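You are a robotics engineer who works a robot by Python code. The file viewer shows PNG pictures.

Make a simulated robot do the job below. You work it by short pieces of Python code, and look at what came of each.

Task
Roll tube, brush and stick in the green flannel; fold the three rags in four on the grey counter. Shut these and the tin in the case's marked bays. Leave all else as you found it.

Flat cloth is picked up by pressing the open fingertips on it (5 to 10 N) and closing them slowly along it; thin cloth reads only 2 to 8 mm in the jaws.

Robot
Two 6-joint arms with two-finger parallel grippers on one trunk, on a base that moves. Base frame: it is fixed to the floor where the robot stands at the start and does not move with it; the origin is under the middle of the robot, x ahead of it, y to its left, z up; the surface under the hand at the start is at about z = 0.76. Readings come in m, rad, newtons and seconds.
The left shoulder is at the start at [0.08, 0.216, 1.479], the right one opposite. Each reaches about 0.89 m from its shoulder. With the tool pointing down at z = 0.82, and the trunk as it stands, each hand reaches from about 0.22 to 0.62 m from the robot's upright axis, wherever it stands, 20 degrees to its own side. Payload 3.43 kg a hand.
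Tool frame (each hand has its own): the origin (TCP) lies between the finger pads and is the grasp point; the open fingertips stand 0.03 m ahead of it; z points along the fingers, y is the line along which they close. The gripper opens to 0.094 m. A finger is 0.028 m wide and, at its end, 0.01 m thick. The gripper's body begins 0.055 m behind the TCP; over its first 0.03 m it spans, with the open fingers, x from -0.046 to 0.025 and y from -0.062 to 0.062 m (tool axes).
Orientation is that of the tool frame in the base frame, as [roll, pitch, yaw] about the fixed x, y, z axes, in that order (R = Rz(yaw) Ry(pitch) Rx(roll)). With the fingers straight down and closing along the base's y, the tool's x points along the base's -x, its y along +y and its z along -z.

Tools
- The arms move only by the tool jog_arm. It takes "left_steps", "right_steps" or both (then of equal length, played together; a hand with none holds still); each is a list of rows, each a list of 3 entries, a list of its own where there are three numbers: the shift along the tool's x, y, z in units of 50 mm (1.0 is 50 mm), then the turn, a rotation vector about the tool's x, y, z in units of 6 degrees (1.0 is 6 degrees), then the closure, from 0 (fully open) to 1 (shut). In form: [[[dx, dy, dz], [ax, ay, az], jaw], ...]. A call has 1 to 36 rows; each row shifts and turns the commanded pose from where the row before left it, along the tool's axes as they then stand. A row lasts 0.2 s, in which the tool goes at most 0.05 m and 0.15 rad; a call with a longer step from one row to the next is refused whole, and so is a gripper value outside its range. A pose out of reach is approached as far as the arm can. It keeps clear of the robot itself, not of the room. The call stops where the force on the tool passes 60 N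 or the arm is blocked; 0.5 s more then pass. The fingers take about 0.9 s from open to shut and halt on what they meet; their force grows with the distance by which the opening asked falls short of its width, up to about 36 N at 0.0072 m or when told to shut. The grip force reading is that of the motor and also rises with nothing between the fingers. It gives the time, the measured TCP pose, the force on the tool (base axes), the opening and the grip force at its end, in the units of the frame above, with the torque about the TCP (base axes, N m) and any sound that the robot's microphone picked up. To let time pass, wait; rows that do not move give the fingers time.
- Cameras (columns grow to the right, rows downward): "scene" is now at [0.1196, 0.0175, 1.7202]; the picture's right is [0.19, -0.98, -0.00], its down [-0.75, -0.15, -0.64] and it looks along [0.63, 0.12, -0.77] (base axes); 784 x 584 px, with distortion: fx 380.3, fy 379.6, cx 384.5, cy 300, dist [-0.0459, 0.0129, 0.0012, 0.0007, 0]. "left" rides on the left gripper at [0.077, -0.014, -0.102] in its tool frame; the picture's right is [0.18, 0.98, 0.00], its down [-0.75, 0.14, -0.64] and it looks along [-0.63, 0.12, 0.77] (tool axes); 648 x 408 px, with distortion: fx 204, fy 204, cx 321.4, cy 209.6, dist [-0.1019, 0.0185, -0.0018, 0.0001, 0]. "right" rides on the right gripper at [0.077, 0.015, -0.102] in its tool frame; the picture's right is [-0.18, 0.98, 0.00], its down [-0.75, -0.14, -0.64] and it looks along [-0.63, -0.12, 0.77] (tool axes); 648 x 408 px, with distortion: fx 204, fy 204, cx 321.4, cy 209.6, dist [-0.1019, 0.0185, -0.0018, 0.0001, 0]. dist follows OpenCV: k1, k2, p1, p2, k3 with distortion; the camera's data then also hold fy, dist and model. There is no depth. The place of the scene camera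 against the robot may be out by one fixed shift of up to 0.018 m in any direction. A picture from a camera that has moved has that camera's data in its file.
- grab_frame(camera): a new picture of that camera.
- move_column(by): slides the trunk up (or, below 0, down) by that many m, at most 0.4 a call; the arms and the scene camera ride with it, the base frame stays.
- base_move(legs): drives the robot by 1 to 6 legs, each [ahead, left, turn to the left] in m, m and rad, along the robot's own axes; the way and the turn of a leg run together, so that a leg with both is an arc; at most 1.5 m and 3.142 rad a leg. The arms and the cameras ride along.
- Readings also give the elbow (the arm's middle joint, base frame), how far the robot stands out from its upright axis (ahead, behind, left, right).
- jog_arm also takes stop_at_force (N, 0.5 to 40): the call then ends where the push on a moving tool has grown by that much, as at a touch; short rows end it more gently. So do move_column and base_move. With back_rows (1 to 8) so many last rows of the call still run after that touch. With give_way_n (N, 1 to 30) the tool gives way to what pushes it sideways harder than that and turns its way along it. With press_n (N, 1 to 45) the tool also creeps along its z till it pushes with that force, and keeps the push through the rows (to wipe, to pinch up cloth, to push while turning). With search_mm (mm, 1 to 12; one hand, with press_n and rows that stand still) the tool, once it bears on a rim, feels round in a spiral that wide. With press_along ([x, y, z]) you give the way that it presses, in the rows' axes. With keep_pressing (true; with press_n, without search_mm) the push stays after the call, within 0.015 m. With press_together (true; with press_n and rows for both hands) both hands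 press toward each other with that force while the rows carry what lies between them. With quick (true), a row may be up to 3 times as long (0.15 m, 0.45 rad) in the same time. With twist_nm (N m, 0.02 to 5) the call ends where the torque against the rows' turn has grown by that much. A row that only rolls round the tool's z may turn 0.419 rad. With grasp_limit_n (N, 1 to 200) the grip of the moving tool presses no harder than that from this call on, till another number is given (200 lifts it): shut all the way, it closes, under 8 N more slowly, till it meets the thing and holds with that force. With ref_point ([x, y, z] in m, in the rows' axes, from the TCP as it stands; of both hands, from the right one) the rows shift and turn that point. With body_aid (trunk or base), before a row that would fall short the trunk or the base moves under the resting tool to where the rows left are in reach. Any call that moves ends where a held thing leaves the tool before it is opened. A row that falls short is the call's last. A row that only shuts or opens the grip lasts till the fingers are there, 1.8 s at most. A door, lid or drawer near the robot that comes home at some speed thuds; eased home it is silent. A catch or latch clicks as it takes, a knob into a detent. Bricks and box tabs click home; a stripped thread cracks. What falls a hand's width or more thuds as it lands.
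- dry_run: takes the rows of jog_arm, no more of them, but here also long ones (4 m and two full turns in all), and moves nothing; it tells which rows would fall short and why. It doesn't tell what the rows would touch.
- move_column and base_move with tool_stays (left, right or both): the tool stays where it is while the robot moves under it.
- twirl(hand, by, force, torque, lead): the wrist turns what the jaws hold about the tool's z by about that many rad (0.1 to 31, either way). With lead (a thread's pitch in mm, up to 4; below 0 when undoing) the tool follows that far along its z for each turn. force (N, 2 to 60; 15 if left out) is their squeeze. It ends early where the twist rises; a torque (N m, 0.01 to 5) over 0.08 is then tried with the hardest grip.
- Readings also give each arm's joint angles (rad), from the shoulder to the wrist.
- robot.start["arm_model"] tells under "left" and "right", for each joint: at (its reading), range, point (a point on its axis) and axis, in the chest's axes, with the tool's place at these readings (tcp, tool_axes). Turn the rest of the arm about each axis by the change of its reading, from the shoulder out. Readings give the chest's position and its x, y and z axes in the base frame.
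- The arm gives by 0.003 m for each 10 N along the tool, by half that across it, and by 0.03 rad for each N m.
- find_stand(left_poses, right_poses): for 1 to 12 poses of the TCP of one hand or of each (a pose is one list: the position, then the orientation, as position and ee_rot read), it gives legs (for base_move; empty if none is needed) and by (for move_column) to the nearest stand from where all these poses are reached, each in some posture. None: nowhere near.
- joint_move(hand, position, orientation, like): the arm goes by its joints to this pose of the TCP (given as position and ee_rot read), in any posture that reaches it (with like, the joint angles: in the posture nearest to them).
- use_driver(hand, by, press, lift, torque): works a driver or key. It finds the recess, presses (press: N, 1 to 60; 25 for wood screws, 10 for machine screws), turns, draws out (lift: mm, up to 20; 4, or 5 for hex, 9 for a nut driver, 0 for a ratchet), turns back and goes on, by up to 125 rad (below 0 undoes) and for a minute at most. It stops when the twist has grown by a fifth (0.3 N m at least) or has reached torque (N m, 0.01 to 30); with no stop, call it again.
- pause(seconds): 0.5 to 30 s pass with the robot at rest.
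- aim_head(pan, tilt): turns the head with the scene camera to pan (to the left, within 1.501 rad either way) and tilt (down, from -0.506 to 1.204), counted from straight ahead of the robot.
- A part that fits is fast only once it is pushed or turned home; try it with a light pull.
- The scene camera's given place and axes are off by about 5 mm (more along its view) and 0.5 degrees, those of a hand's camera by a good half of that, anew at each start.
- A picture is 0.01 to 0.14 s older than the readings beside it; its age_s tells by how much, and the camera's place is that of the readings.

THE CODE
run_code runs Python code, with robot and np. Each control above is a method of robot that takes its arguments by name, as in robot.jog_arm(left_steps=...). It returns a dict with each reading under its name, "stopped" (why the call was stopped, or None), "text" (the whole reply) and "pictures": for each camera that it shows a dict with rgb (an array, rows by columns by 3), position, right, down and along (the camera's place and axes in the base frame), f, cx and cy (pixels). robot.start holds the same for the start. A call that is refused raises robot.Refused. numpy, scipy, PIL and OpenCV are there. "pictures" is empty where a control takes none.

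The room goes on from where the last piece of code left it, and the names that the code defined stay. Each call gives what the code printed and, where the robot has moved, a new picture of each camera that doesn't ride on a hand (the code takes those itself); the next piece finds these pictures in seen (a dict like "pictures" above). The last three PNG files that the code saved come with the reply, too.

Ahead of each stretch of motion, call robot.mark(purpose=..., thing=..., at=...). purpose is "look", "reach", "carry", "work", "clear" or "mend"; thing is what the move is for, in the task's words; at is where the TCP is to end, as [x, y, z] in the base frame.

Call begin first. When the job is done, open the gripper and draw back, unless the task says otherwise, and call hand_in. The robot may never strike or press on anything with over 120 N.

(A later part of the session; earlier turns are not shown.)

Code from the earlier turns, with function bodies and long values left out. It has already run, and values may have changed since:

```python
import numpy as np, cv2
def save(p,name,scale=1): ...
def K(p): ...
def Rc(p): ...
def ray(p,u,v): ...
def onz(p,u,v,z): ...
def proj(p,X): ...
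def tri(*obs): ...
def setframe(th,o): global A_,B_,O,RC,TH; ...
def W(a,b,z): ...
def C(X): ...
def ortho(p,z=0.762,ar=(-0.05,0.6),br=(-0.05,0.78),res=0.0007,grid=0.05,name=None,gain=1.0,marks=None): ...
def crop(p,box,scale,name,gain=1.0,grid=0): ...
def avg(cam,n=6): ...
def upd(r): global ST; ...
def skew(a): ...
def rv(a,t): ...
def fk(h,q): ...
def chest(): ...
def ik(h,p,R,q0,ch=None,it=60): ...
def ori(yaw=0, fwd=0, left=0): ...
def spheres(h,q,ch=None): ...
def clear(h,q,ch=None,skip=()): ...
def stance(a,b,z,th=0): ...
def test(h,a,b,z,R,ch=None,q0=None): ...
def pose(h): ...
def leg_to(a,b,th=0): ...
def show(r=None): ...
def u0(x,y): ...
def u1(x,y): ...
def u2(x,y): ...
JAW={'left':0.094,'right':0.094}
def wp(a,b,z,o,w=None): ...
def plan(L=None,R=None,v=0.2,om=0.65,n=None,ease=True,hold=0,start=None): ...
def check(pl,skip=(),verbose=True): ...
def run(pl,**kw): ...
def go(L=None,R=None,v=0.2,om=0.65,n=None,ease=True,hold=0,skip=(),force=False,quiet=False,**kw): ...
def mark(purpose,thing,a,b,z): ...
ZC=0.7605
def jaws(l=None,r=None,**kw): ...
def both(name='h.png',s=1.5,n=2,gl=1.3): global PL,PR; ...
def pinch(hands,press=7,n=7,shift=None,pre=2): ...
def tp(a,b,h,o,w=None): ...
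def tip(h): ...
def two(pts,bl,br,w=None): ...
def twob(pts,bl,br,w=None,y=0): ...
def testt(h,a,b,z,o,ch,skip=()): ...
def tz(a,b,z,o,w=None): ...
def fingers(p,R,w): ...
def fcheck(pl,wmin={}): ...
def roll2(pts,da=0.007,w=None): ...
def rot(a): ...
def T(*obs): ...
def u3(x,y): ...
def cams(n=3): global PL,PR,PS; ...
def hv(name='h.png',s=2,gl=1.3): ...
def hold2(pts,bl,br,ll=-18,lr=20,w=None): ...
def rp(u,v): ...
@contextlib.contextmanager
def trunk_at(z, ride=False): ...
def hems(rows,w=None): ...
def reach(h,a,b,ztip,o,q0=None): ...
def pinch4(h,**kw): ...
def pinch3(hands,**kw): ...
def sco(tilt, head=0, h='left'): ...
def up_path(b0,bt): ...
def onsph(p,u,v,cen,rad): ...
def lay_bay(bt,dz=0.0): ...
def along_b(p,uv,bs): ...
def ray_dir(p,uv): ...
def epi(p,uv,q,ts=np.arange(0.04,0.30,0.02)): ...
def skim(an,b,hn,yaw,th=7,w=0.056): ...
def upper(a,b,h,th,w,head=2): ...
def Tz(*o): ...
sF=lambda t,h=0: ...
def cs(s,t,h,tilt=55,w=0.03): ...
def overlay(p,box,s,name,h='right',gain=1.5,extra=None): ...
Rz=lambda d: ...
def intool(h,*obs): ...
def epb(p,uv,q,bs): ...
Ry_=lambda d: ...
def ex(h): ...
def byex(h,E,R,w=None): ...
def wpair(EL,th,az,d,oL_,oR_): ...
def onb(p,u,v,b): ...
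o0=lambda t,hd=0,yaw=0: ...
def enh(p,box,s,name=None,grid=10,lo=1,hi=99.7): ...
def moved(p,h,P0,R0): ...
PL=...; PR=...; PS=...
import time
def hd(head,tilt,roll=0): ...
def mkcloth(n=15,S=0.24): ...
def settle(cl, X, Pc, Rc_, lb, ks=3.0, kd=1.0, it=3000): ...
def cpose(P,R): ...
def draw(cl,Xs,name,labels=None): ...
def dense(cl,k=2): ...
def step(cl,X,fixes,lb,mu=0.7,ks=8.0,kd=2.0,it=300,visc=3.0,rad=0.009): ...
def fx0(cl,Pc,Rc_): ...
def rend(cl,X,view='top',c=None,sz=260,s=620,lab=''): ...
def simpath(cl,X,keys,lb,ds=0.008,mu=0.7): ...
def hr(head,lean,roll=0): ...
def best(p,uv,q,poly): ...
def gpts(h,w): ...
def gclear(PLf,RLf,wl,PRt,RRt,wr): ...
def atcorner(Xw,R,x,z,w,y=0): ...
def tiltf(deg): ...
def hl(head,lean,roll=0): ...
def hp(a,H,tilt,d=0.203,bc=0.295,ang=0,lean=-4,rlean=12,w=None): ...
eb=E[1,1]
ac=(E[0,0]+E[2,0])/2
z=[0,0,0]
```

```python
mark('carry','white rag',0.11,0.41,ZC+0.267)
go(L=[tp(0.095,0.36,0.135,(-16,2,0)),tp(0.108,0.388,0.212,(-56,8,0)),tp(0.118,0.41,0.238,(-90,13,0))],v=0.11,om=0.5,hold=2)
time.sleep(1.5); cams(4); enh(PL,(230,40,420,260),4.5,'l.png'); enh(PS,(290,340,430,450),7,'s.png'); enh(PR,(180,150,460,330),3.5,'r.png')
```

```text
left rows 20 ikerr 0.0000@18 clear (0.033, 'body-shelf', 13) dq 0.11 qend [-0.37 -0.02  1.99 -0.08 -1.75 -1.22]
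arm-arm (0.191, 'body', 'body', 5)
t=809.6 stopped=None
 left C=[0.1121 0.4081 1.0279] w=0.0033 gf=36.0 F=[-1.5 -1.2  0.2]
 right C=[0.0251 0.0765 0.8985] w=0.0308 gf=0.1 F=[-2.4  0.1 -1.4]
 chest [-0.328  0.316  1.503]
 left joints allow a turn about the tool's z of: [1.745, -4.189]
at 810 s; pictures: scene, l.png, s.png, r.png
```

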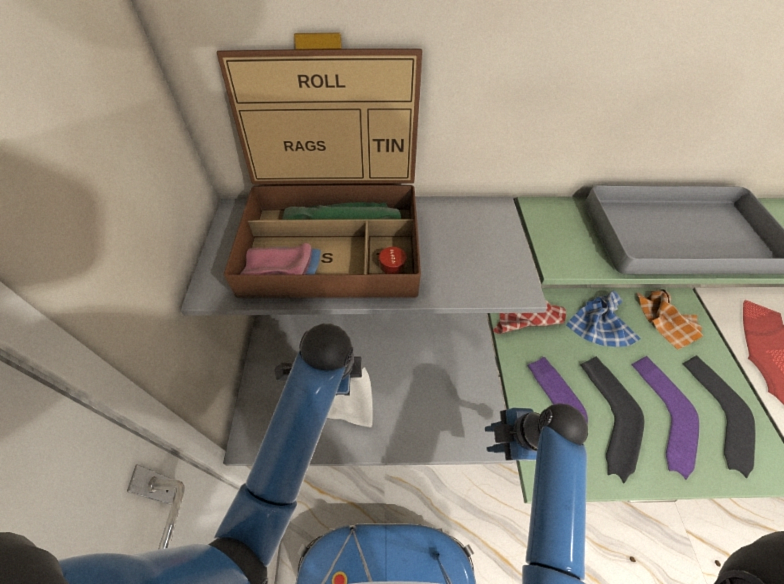

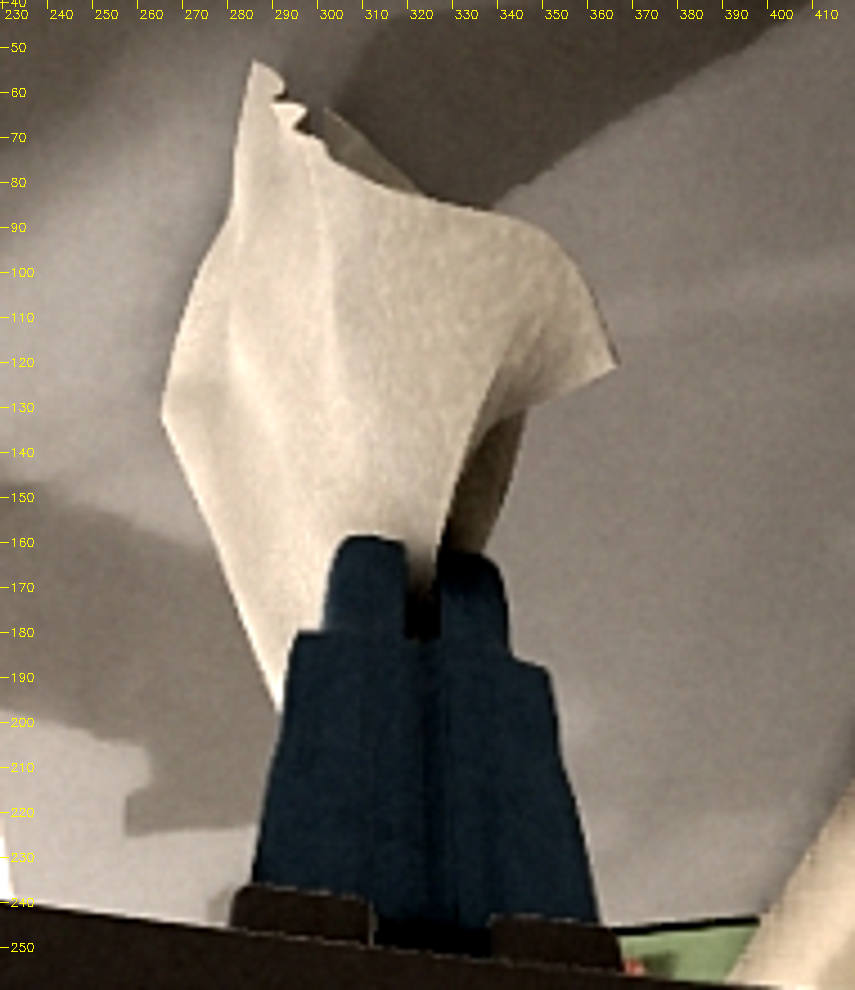

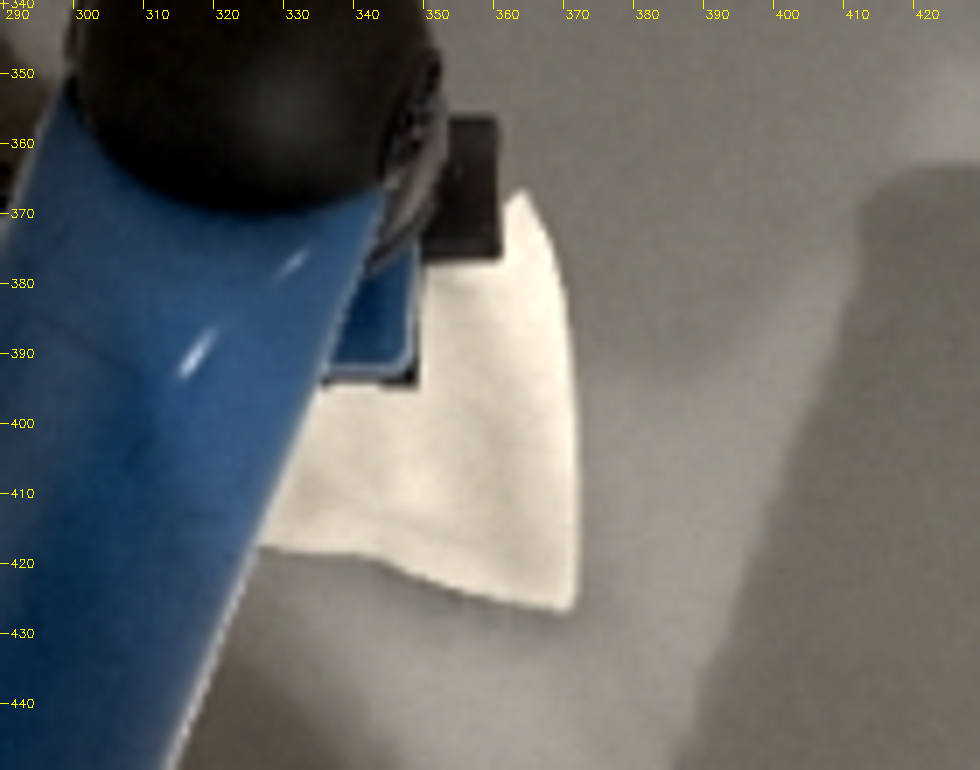

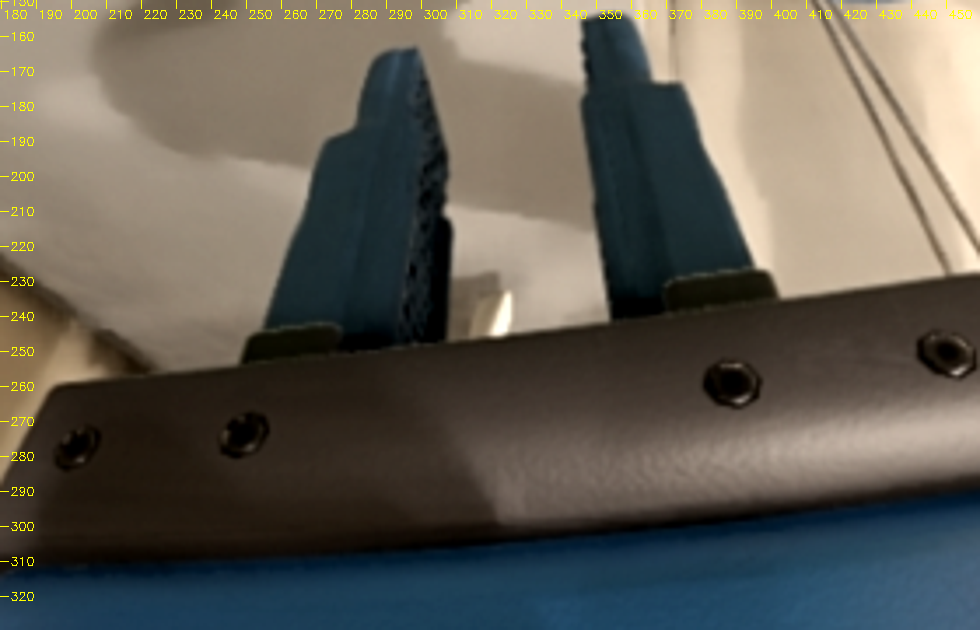

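```python
print(T((PL,265,131),(PS,370.5,427)),T((PL,265,131),(PS,370.5,427),(PR,324,233)))
print(T((PL,281,87),(PS,343,419)))
for uv in((286,53),(301,63)): print(uv,C(onz(PL,*uv,ZC+0.022)).round(3))
print(tip('left'))
```

```text
(array([0.083, 0.353, 0.008]), [0.0009, 0.0009]) (array([0.082, 0.355, 0.018]), [0.0026, 0.0033, 0.0027])
(array([0.105, 0.424, 0.003]), [0.0007, 0.0007])
(286, 53) [0.106 0.472 0.782]
(301, 63) [0.128 0.463 0.782]
[0.1188 0.4082 0.2382]
at 810 s; pictures: none, as the robot has not moved
```

```python
mark('work','white rag',-0.075,0.41,ZC+0.114)
seq=[(0.139,0.246,19),(0.136,0.234,18),(0.122,0.223,15),(0.09,0.205,13),(0.04,0.166,11),(-0.018,0.12,8),(-0.056,0.088,4),(-0.074,0.084,3)]
pl=plan(L=[tp(a,0.41,h,(-90,t,0)) for a,h,t in seq],v=0.08,hold=1); ok=check(pl); tx=robot.dry_run(left_steps=pl['left']['rows'][:36])['text'][:300]; print(ok,tx)
if ok and 'every row' in tx:
    run(pl); show(); cams(5)
    enh(PL,(250,60,620,260),3,'l.png'); ortho(PS,z=ZC+0.004,ar=(-0.12,0.2),br=(0.25,0.55),res=0.0004,name='o.png',gain=1.2)
```

```text
left rows 20 ikerr 0.0001@19 clear (0.03, 'body-shelf', 1) dq 0.06 qend [-0.65 -0.4   1.85 -0.03 -1.41 -0.92]
arm-arm (0.255, 'fore', 'fore', 19)
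True every row is in reach
t=814.3 stopped=None
 left C=[-0.0751  0.411   0.8745] w=0.0033 gf=35.8 F=[0.9 1.5 1.6]
 right C=[0.0251 0.0765 0.8985] w=0.0308 gf=0.0 F=[-2.3  0.2 -1.4]
 chest [-0.328  0.316  1.503]
 left joints allow a turn about the tool's z of: [2.094, -3.84]
at 814 s; pictures: scene, l.png, o.png
```

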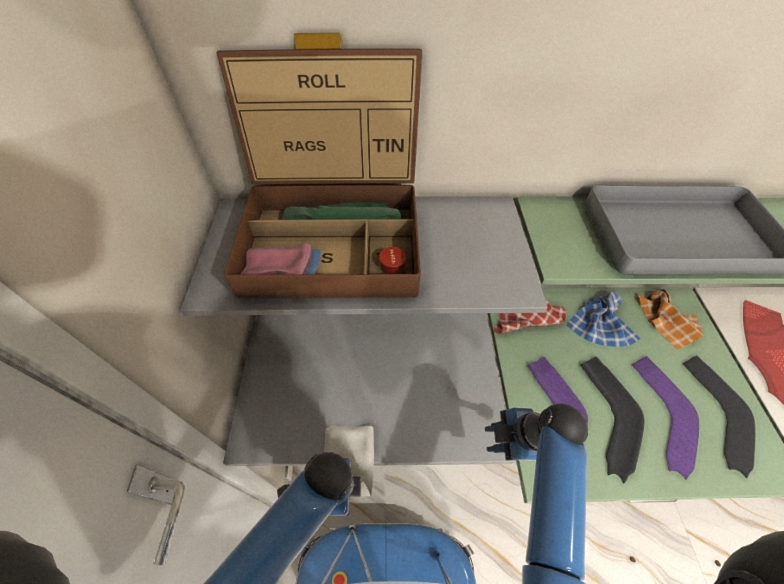

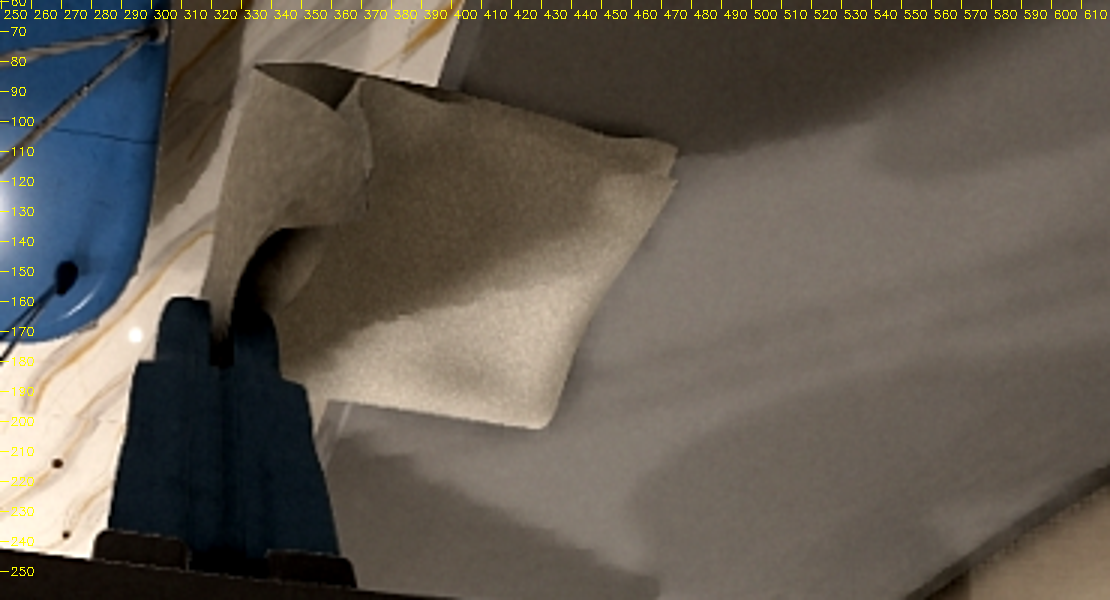

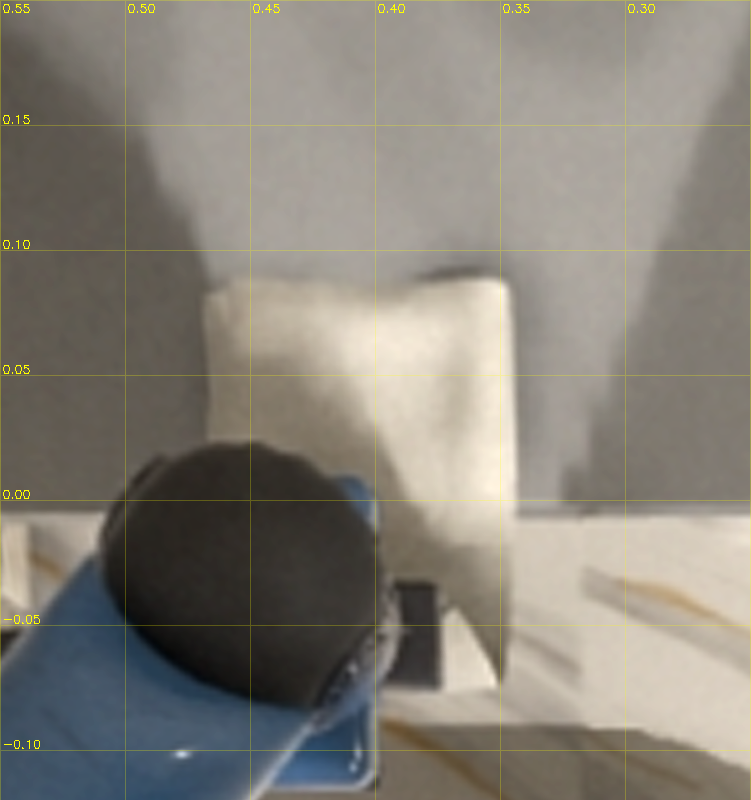

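```python
cams(10); enh(PL,(390,85,490,215),7,'l.png'); enh(PS,(315,415,385,470),14,'s.png'); enh(PR,(290,200,370,255),12,'r.png')
for uv in((471,108),(470,120),(450,152),(438,178),(427,202),(360,193),(400,92)): print(uv,C(onz(PL,*uv,ZC+0.004)).round(3))
```

```text
(471, 108) [0.079 0.472 0.764]
(470, 120) [0.086 0.461 0.764]
(450, 152) [0.084 0.422 0.764]
(438, 178) [0.088 0.386 0.764]
(427, 202) [0.094 0.347 0.764]
(360, 193) [-0.007  0.347  0.764]
(400, 92) [-0.003  0.469  0.764]
at 814 s; pictures: l.png, s.png, r.png
```

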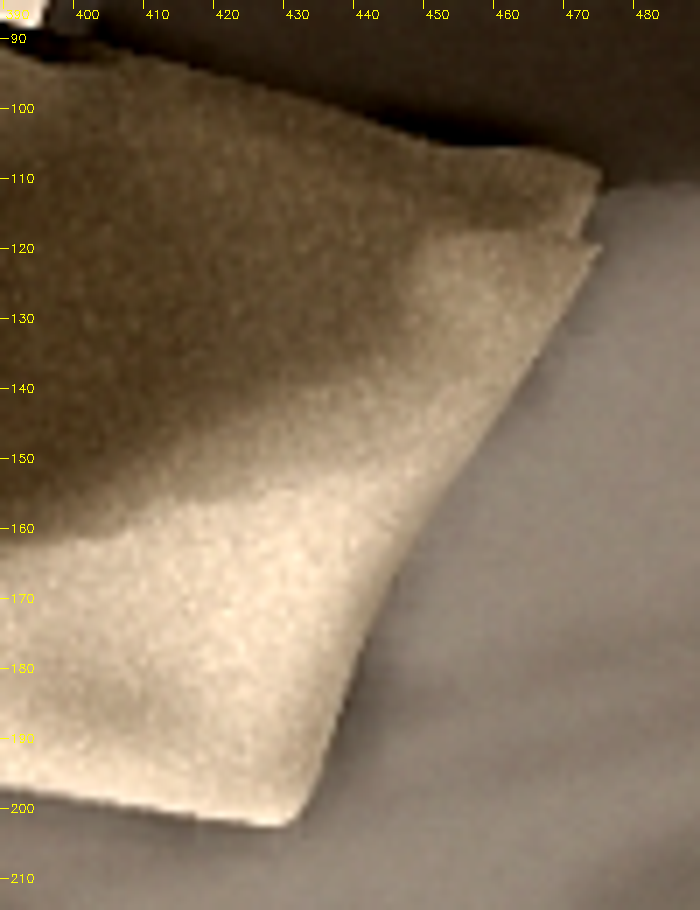

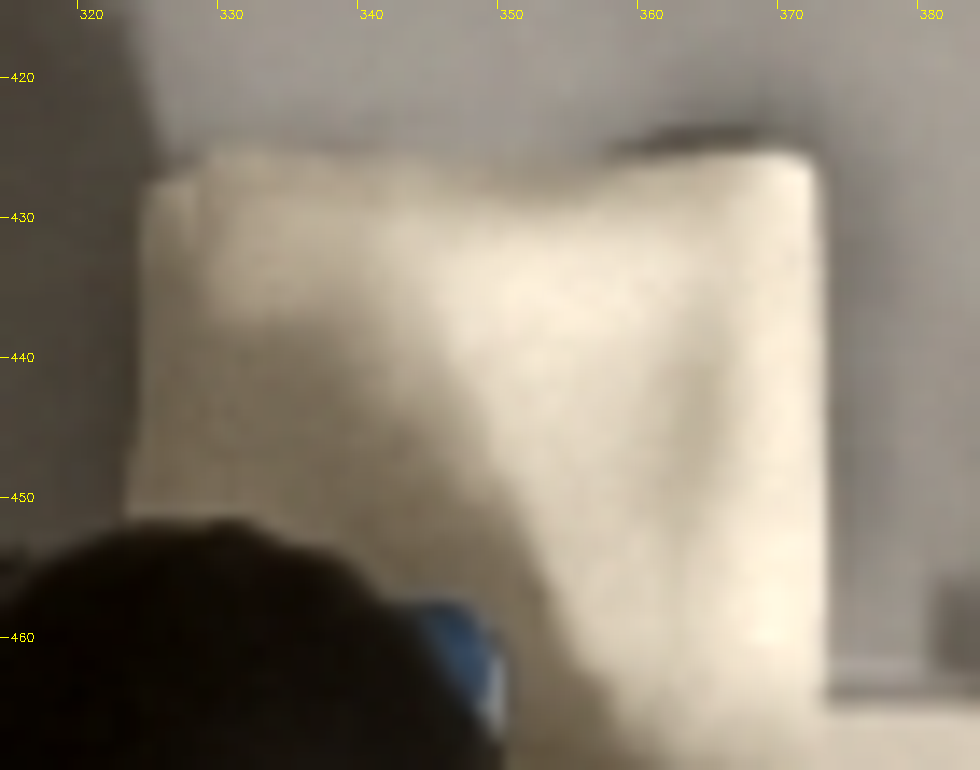

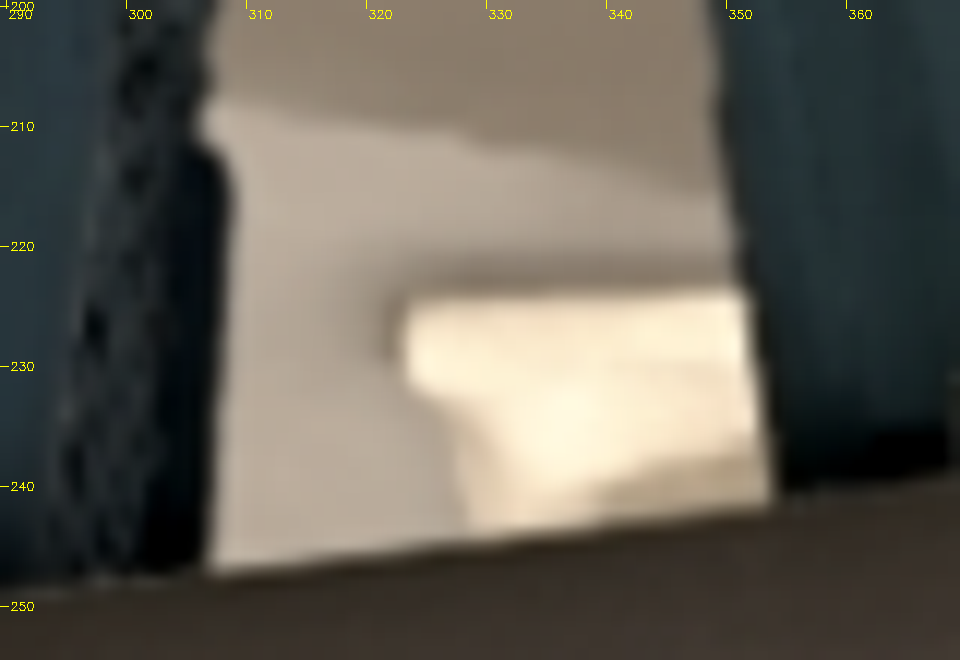

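```python
mark('work','white rag',0.067,0.405,ZC+0.055)
seq=[(-0.04,0.408,0.089,-4),(0.009,0.406,0.070,-13),(0.056,0.405,0.027,-22)]
pl=plan(L=[tp(a,b,h,(-90,t,0)) for a,b,h,t in seq],v=0.08,hold=1); ok=check(pl); tx=robot.dry_run(left_steps=pl['left']['rows'][:36])['text'][:300]; print(ok,tx)
if ok and 'every row' in tx:
    run(pl); show(); cams(5)
    enh(PL,(130,40,460,260),3.3,'l.png'); ortho(PS,z=ZC+0.004,ar=(-0.12,0.2),br=(0.25,0.55),res=0.0004,name='o.png',gain=1.2); enh(PR,(290,200,420,255),8,'r.png')
```

```text
left rows 13 ikerr 0.0000@11 clear (0.058, 'upper-lwall', 0) dq 0.14 qend [-0.32  0.28  0.89  0.12 -1.53 -1.28]
arm-arm (0.255, 'body', 'body', 7)
True every row is in reach
t=817.1 stopped=None
 left C=[0.0663 0.405  0.8149] w=0.0033 gf=36.2 F=[-1.   1.1  2.9]
 right C=[0.0252 0.0765 0.8984] w=0.0308 gf=0.0 F=[-2.6  0.5 -1. ]
 chest [-0.327  0.316  1.503]
 left joints allow a turn about the tool's z of: [1.571, -4.189]
at 817 s; pictures: scene, l.png, o.png, r.png
```

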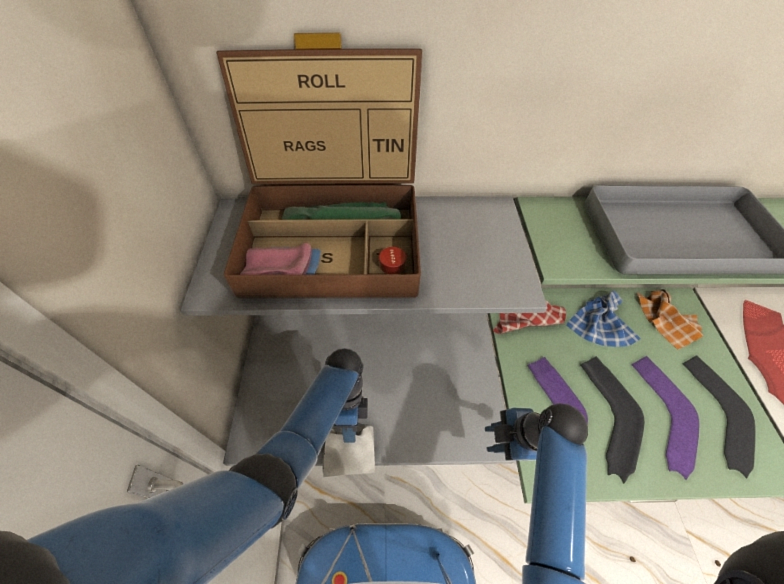

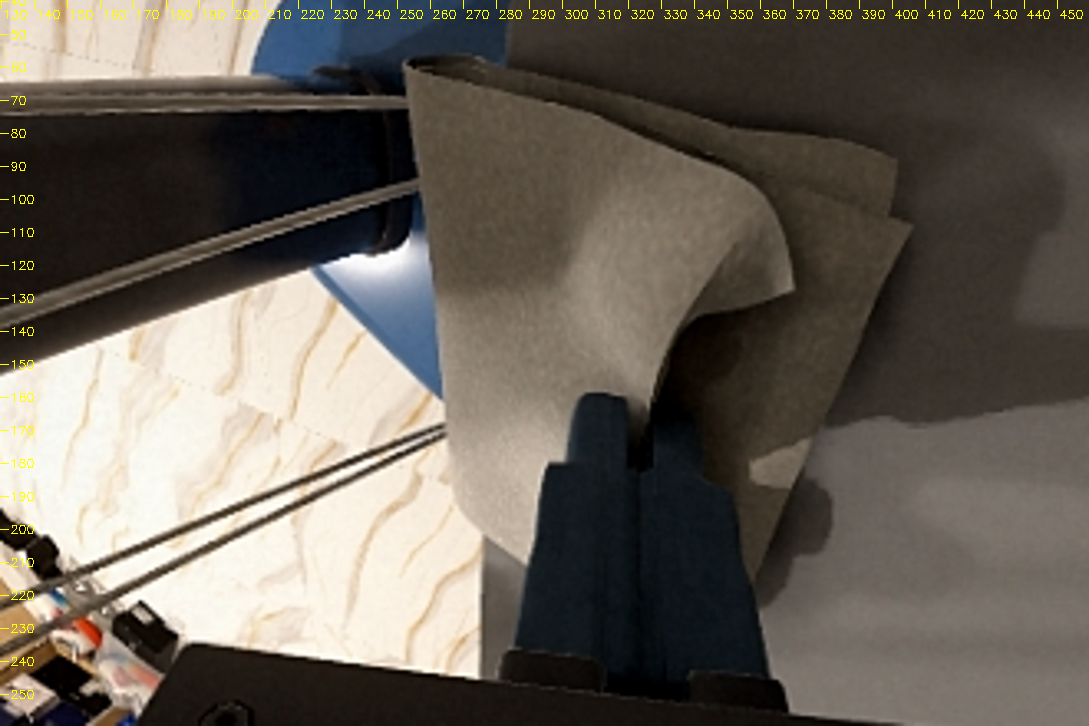

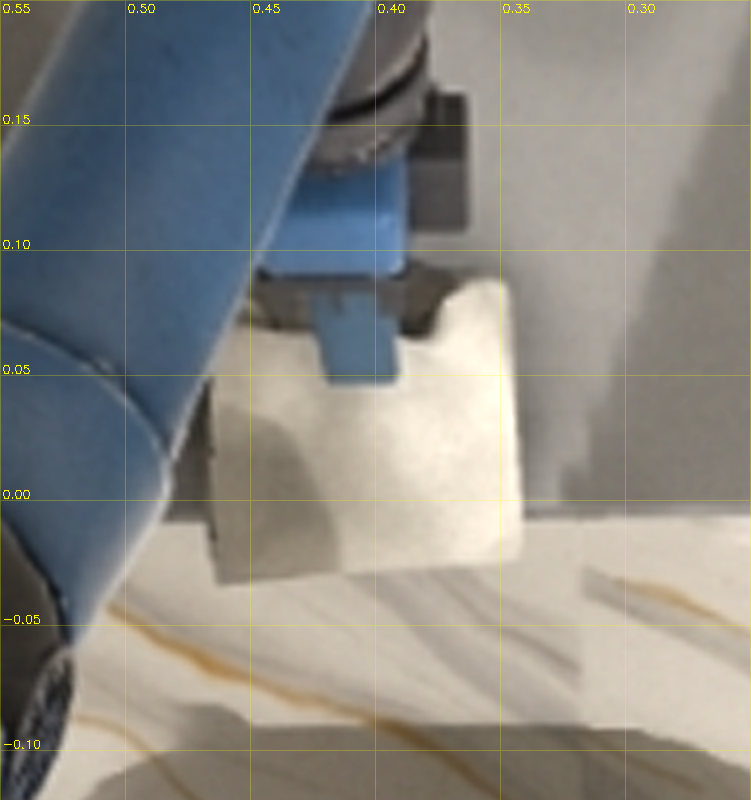

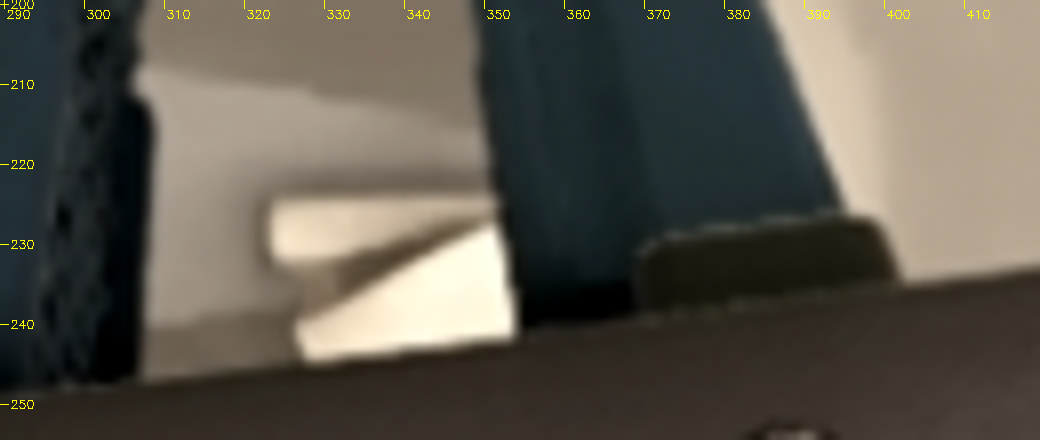

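```python
mark('clear','white rag',-0.043,0.405,ZC+0.075)
go(L=[tp(0.072,0.405,0.023,(-90,-22,0),0.036)],v=0.03,n=4,ease=False,hold=1,quiet=True)
pl=plan(L=[tp(0.086,0.405,0.056,(-90,-18,0),0.04),tp(0.042,0.405,0.087,(-90,8,0),0.05),tp(-0.008,0.405,0.08,(-90,28,0),0.064),tp(-0.024,0.405,0.056,(-90,40,0),0.072)],v=0.1,om=0.55,hold=0); ok=check(pl); tx=robot.dry_run(left_steps=pl['left']['rows'][:36])['text'][:300]; print(ok,tx)
if ok and 'every row' in tx:
    run(pl); show(); cams(5)
    enh(PL,(200,40,530,260),3.3,'l.png'); ortho(PS,z=ZC+0.004,ar=(-0.12,0.2),br=(0.25,0.55),res=0.0004,name='o.png',gain=1.2); enh(PR,(290,200,420,255),8,'r.png')
```

```text
left rows 12 ikerr 0.0001@8 clear (0.013, 'upper-lwall', 12) dq 0.25 qend [-1.05 -0.46  1.6  -0.78 -0.92 -0.1 ]
arm-arm (0.239, 'fore', 'upper', 11)
True every row is in reach
t=821.1 stopped=None
 left C=[-0.0433  0.4052  0.8394] w=0.0708 gf=0.1 F=[-0.7 -0.1  3.1]
 right C=[0.025  0.0766 0.8985] w=0.0308 gf=0.1 F=[-2.2  0.6 -1.1]
 chest [-0.328  0.316  1.503]
 left joints allow a turn about the tool's z of: [2.793, -2.967]
at 821 s; pictures: scene, l.png, o.png, r.png
```

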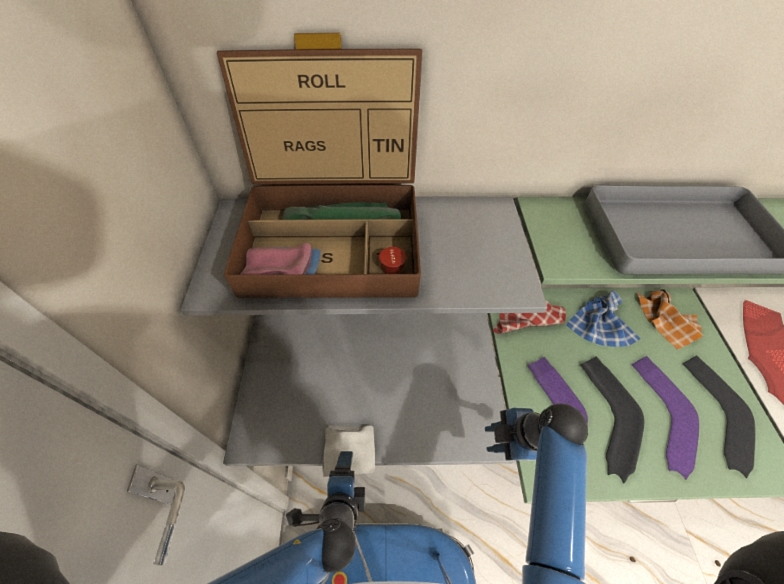

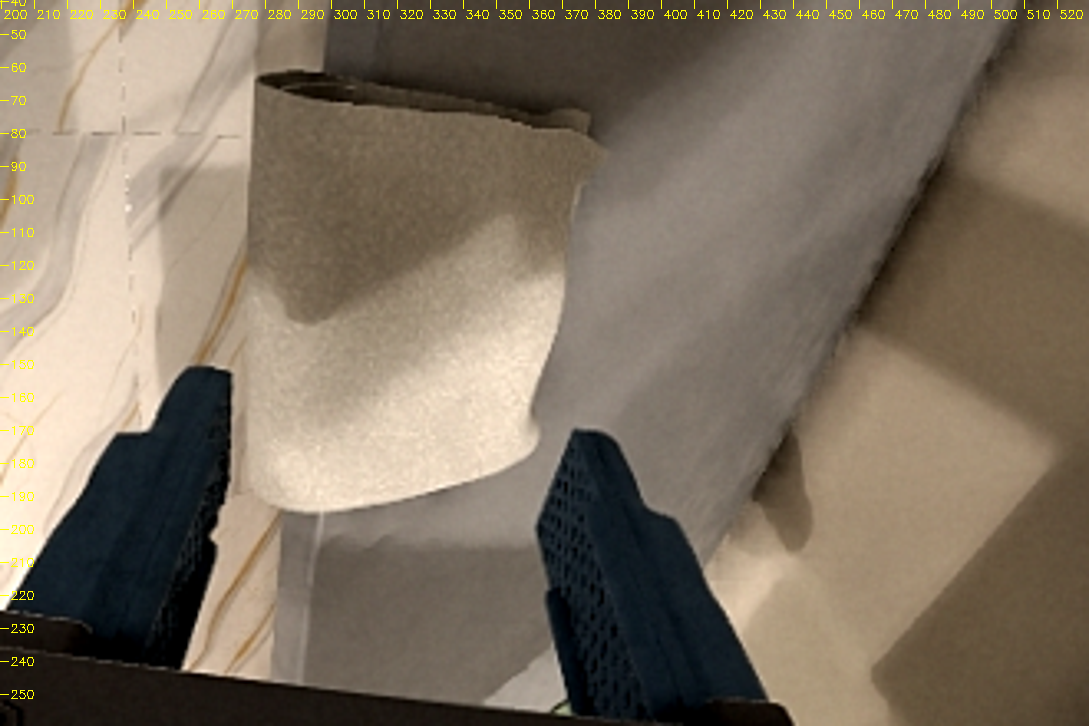

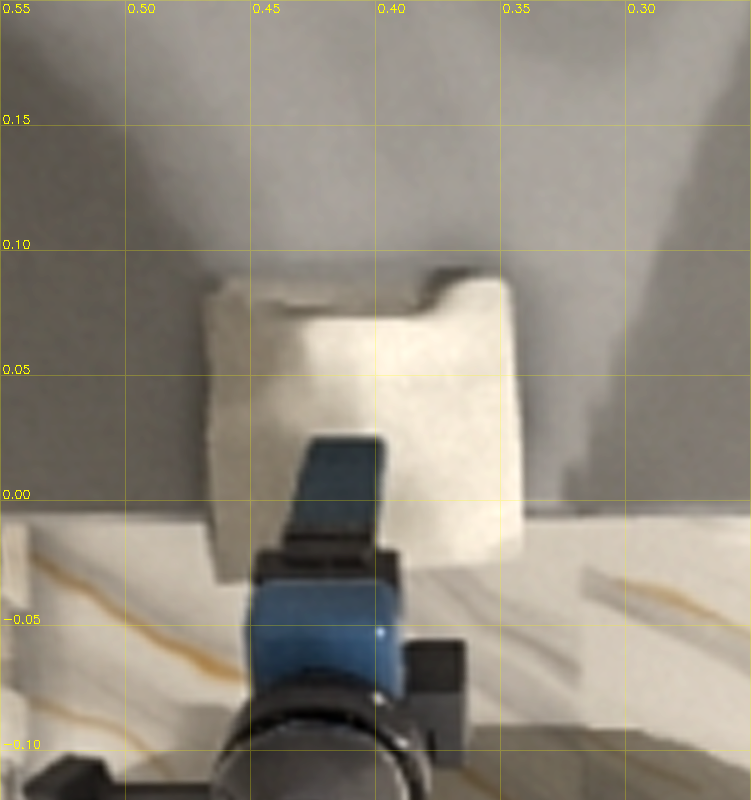

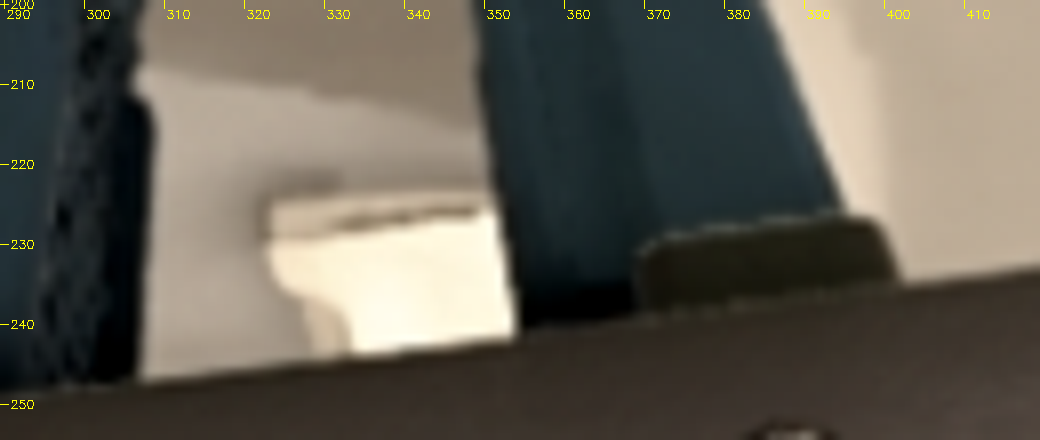

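```python
b0=0.405; print(C(onz(PL,275,120,ZC+0.008)).round(3))
mark('reach','white rag',-0.032,b0,ZC+0.026)
L=[upper(-0.004,b0,0.04,40,0.058,-2),upper(-0.004,b0,0.011,40,0.052,-2),upper(-0.004,b0,0.008,42,0.034,-3),upper(-0.005,b0,0.011,44,0.017,-3)]
pl=plan(L=L,v=0.035,om=0.2,hold=1); ok=check(pl); tx=robot.dry_run(left_steps=pl['left']['rows'][:36])['text'][:300]; print(ok,tx)
if ok and 'every row' in tx:
    run(pl); show(); cams(5)
    overlay(PL,(230,40,450,260),4.5,'l.png',h='left',gain=1.3)
```

```text
[-0.037  0.431  0.768]
left rows 14 ikerr 0.0001@12 clear (0.013, 'upper-lwall', 0) dq 0.06 qend [-1.01 -0.37  1.31 -1.02 -0.73  0.11]
arm-arm (0.241, 'fore', 'upper', 0)
True every row is in reach
t=824.1 stopped=None
 left C=[-0.032   0.4062  0.7868] w=0.0167 gf=0.1 F=[-1.7 -0.   0.7]
 right C=[0.025  0.0766 0.8985] w=0.0308 gf=0.0 F=[-2.2  0.6 -1. ]
 chest [-0.328  0.316  1.503]
 left joints allow a turn about the tool's z of: [3.142, -2.793]
at 824 s; pictures: scene, l.png
```

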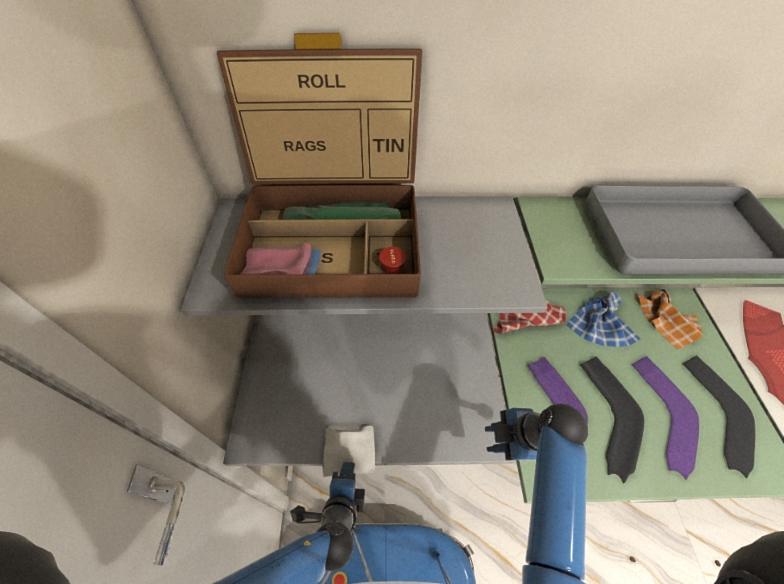

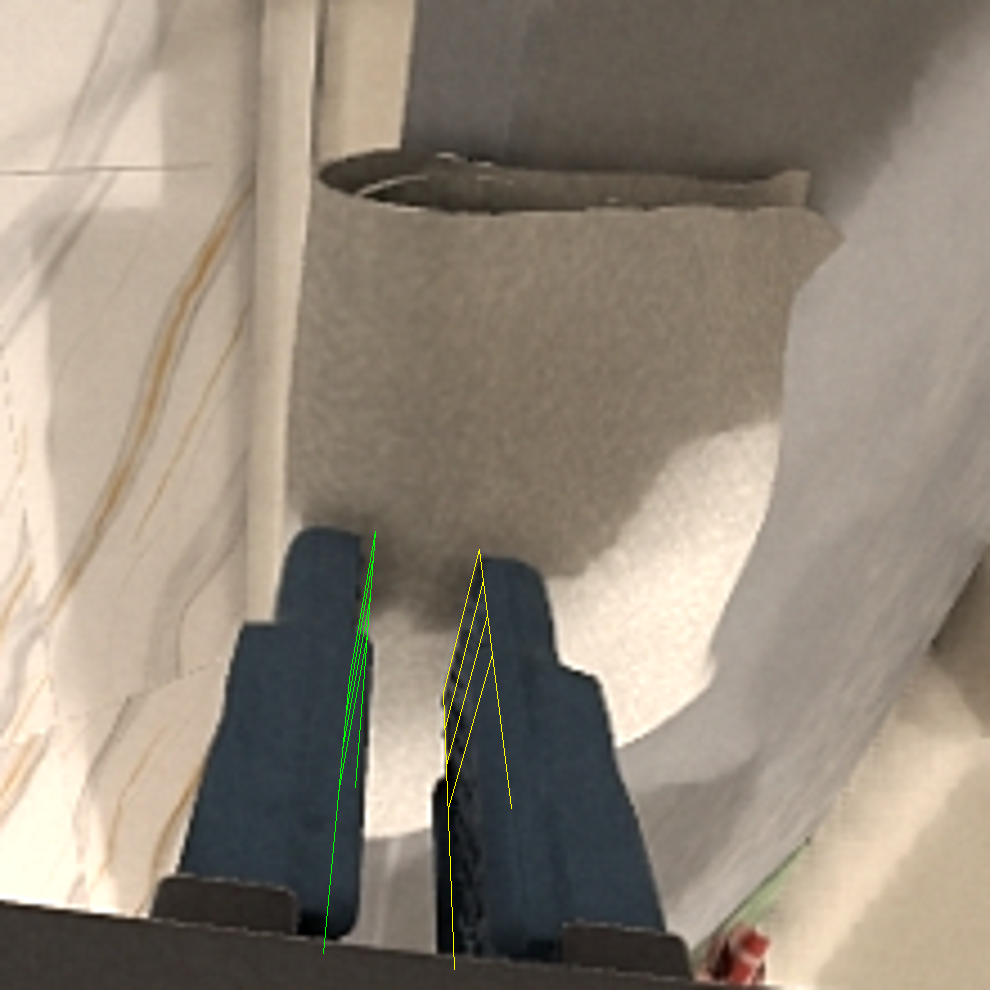

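```python
cams(10); enh(PL,(270,110,370,240),8,'l.png',lo=15,hi=95); enh(PS,(315,440,385,500),14,'s.png')
for uv,b in(((301,80),0.465),((296,110),0.45),((294,135),0.435),((293.5,155),0.422),((293.5,155),0.41)): print(uv,onb(PL,*uv,b))
P,R=pose('left')
for y in(-0.0084,-0.018,0.0084): print(y,(C(P+R@[0.014,y,0.03])-[0,0,ZC]).round(4))
```

```text
(301, 80) [-0.019  0.465 -0.017]
(296, 110) [-0.0268  0.45   -0.0101]
(294, 135) [-0.0281  0.435  -0.0088]
(293.5, 155) [-0.0291  0.422  -0.0068]
(293.5, 155) [-0.0144  0.41   -0.0247]
-0.0084 [-0.0165  0.4195 -0.0011]
-0.018 [-0.0234  0.4199 -0.0077]
0.0084 [-0.0044  0.4188  0.0106]
at 824 s; pictures: l.png, s.png
```

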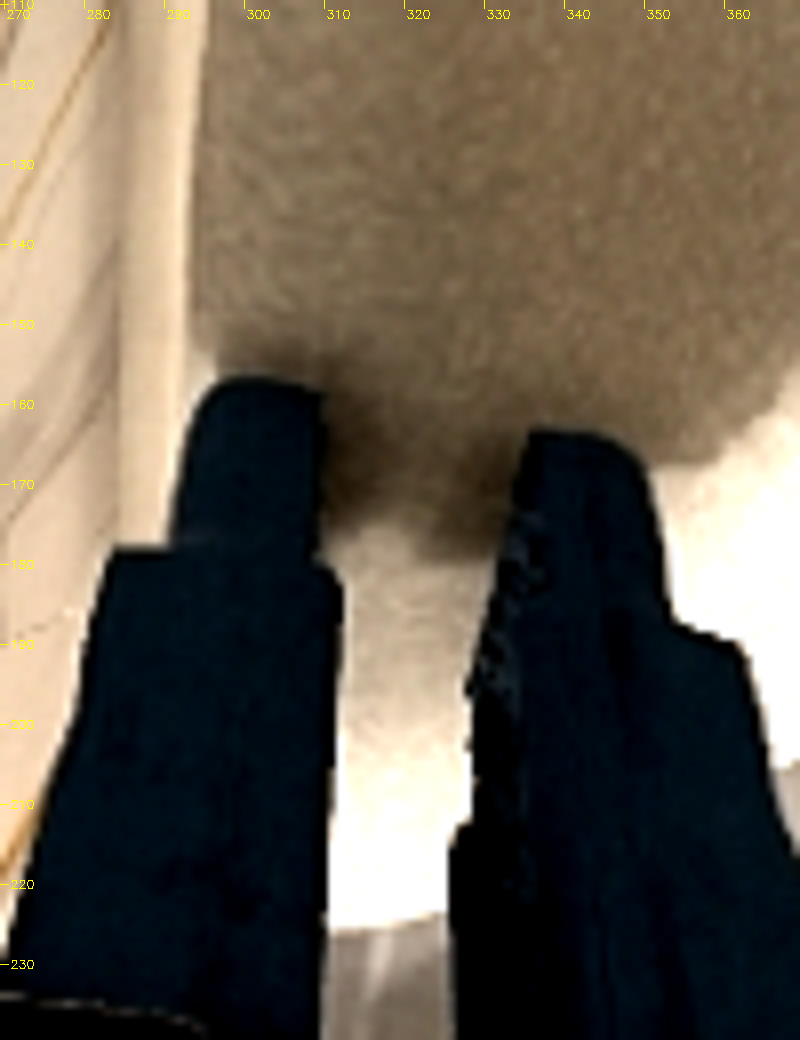

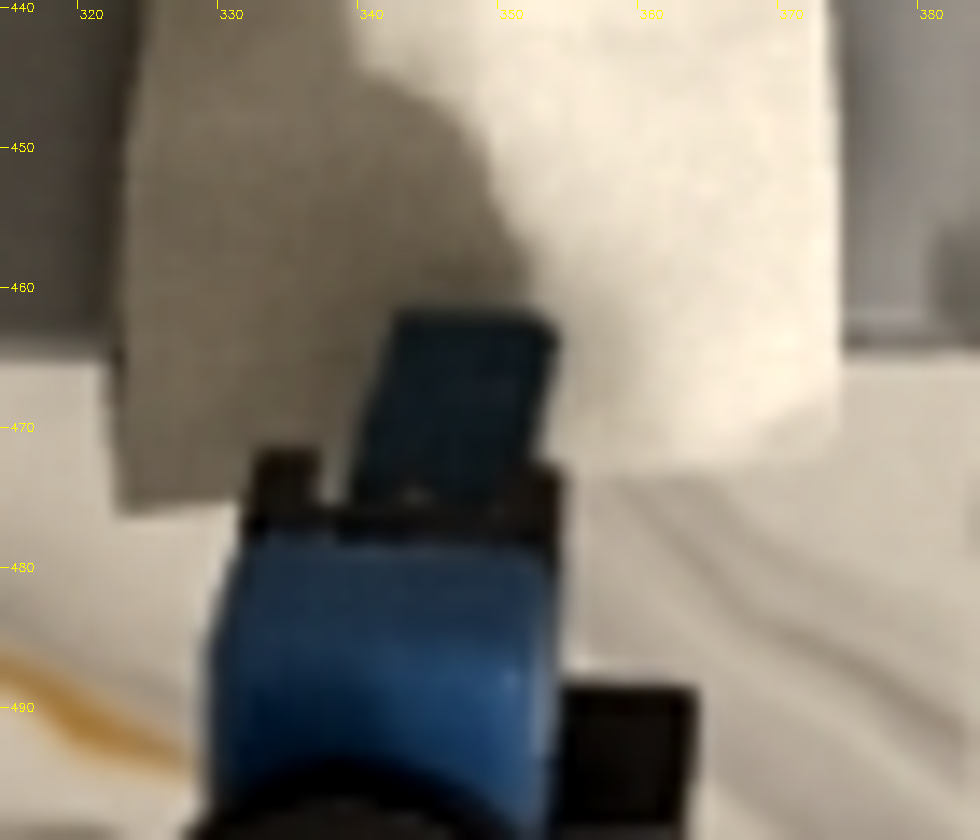

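```python
def lower(a,b,h,th,w,head=-2):
    t=np.radians(th); return upper(a+w*np.cos(t),b,h+w*np.sin(t),th,w,head)
mark('mend','white rag',-0.03,b0,ZC+0.024)
L=[lower(-0.028,b0,0.006,42,0.03),lower(-0.049,b0,-0.006,40,0.056),lower(-0.047,b0,-0.03,40,0.058),lower(-0.022,b0,-0.023,42,0.042,-3),lower(-0.013,b0,-0.010,44,0.024,-3),lower(-0.012,b0,-0.001,44,0.016,-3)]
pl=plan(L=L,v=0.03,om=0.2,hold=1); ok=check(pl); tx=robot.dry_run(left_steps=pl['left']['rows'][:36])['text'][:300]; print(ok,tx)
if ok and 'every row' in tx:
    run(pl); show(); cams(5)
    overlay(PL,(230,40,450,260),4.5,'l.png',h='left',gain=1.3)
```

```text
left rows 15 ikerr 0.0001@8 clear (0.029, 'upper-lwall', 4) dq 0.05 qend [-0.98 -0.36  1.3  -1.02 -0.71  0.09]
arm-arm (0.264, 'fore', 'upper', 4)
True every row is in reach
t=827.1 stopped=None
 left C=[-0.0272  0.4063  0.7862] w=0.0155 gf=0.0 F=[-0.9  1.2  1.5]
 right C=[0.0251 0.0765 0.8985] w=0.0308 gf=0.1 F=[-2.2  0.6 -1.1]
 chest [-0.328  0.316  1.503]
 left joints allow a turn about the tool's z of: [2.967, -2.793]
at 827 s; pictures: scene, l.png
```

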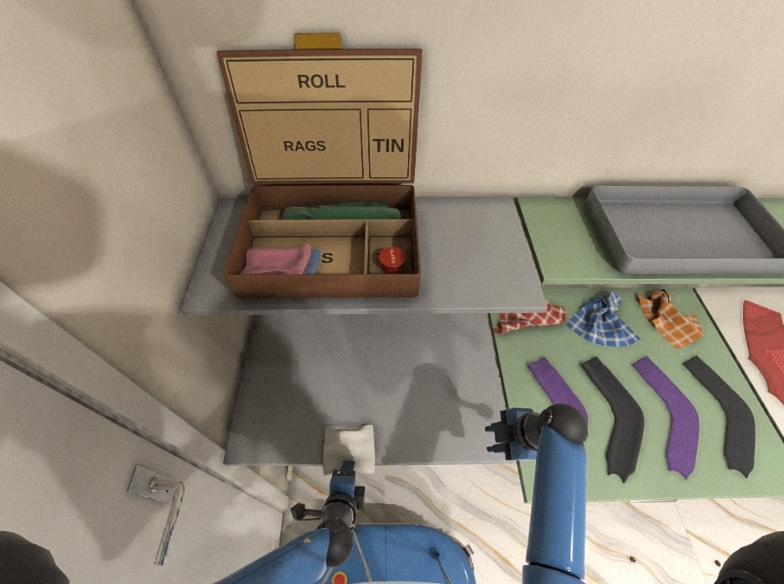

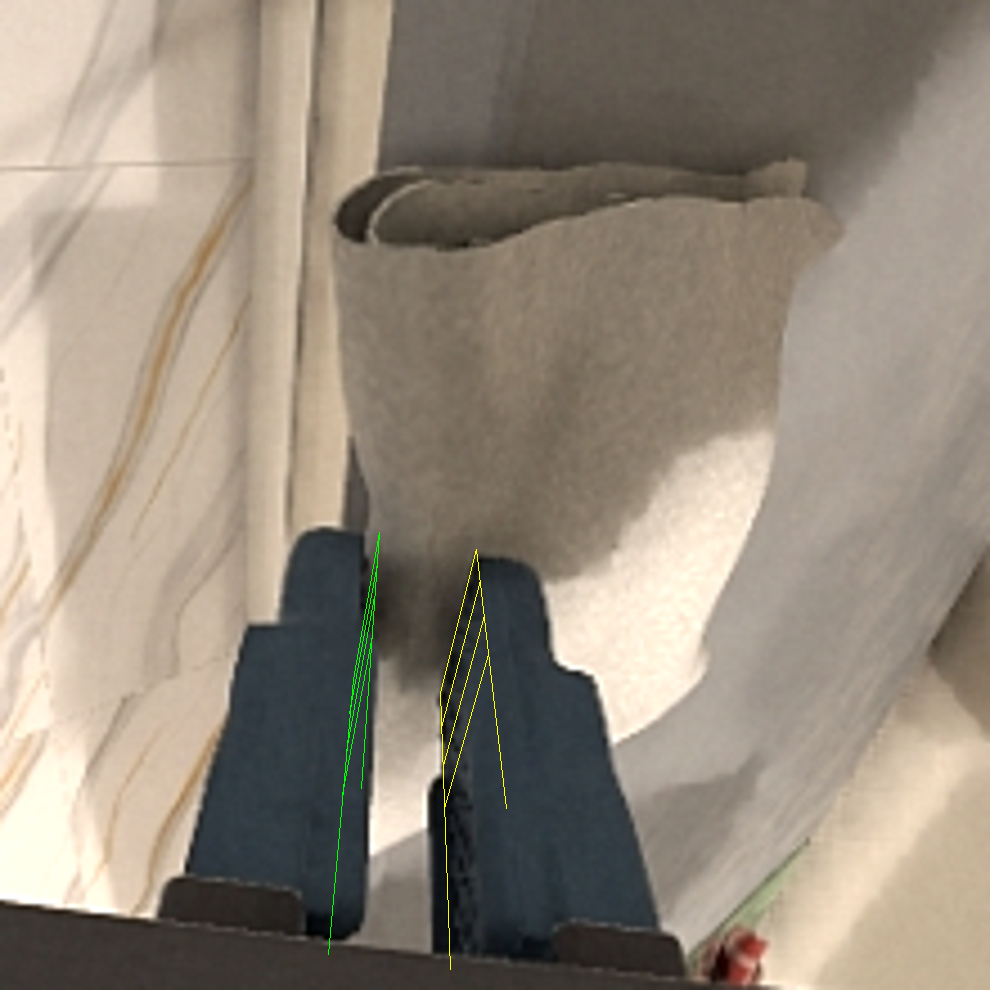

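```python
mark('work','white rag',-0.023,b0,ZC+0.029)
P,R=pose('left'); d=R.T@(RC@np.array([0.004,0,0.003]))
upd(robot.jog_arm(left_steps=[[(d/0.05).tolist(),[0,0,0],1-0.0155/0.094],[[0,0,0],[0,0,0],1.0]])); JAW['left']=0.0; show(); cams(5)
overlay(PL,(230,40,450,260),4.5,'l.png',h='left',gain=1.3); print(tip('left'))
```

```text
t=828.4 stopped=None
 left C=[-0.0239  0.4062  0.79  ] w=0.0028 gf=35.8 F=[-1.3  0.7  0.3]
 right C=[0.025  0.0766 0.8985] w=0.0308 gf=0.0 F=[-2.1  0.5 -1. ]
 chest [-0.328  0.316  1.503]
 left joints allow a turn about the tool's z of: [2.967, -2.967]
[-0.0031  0.4051  0.0079]
at 828 s; pictures: scene, l.png
```

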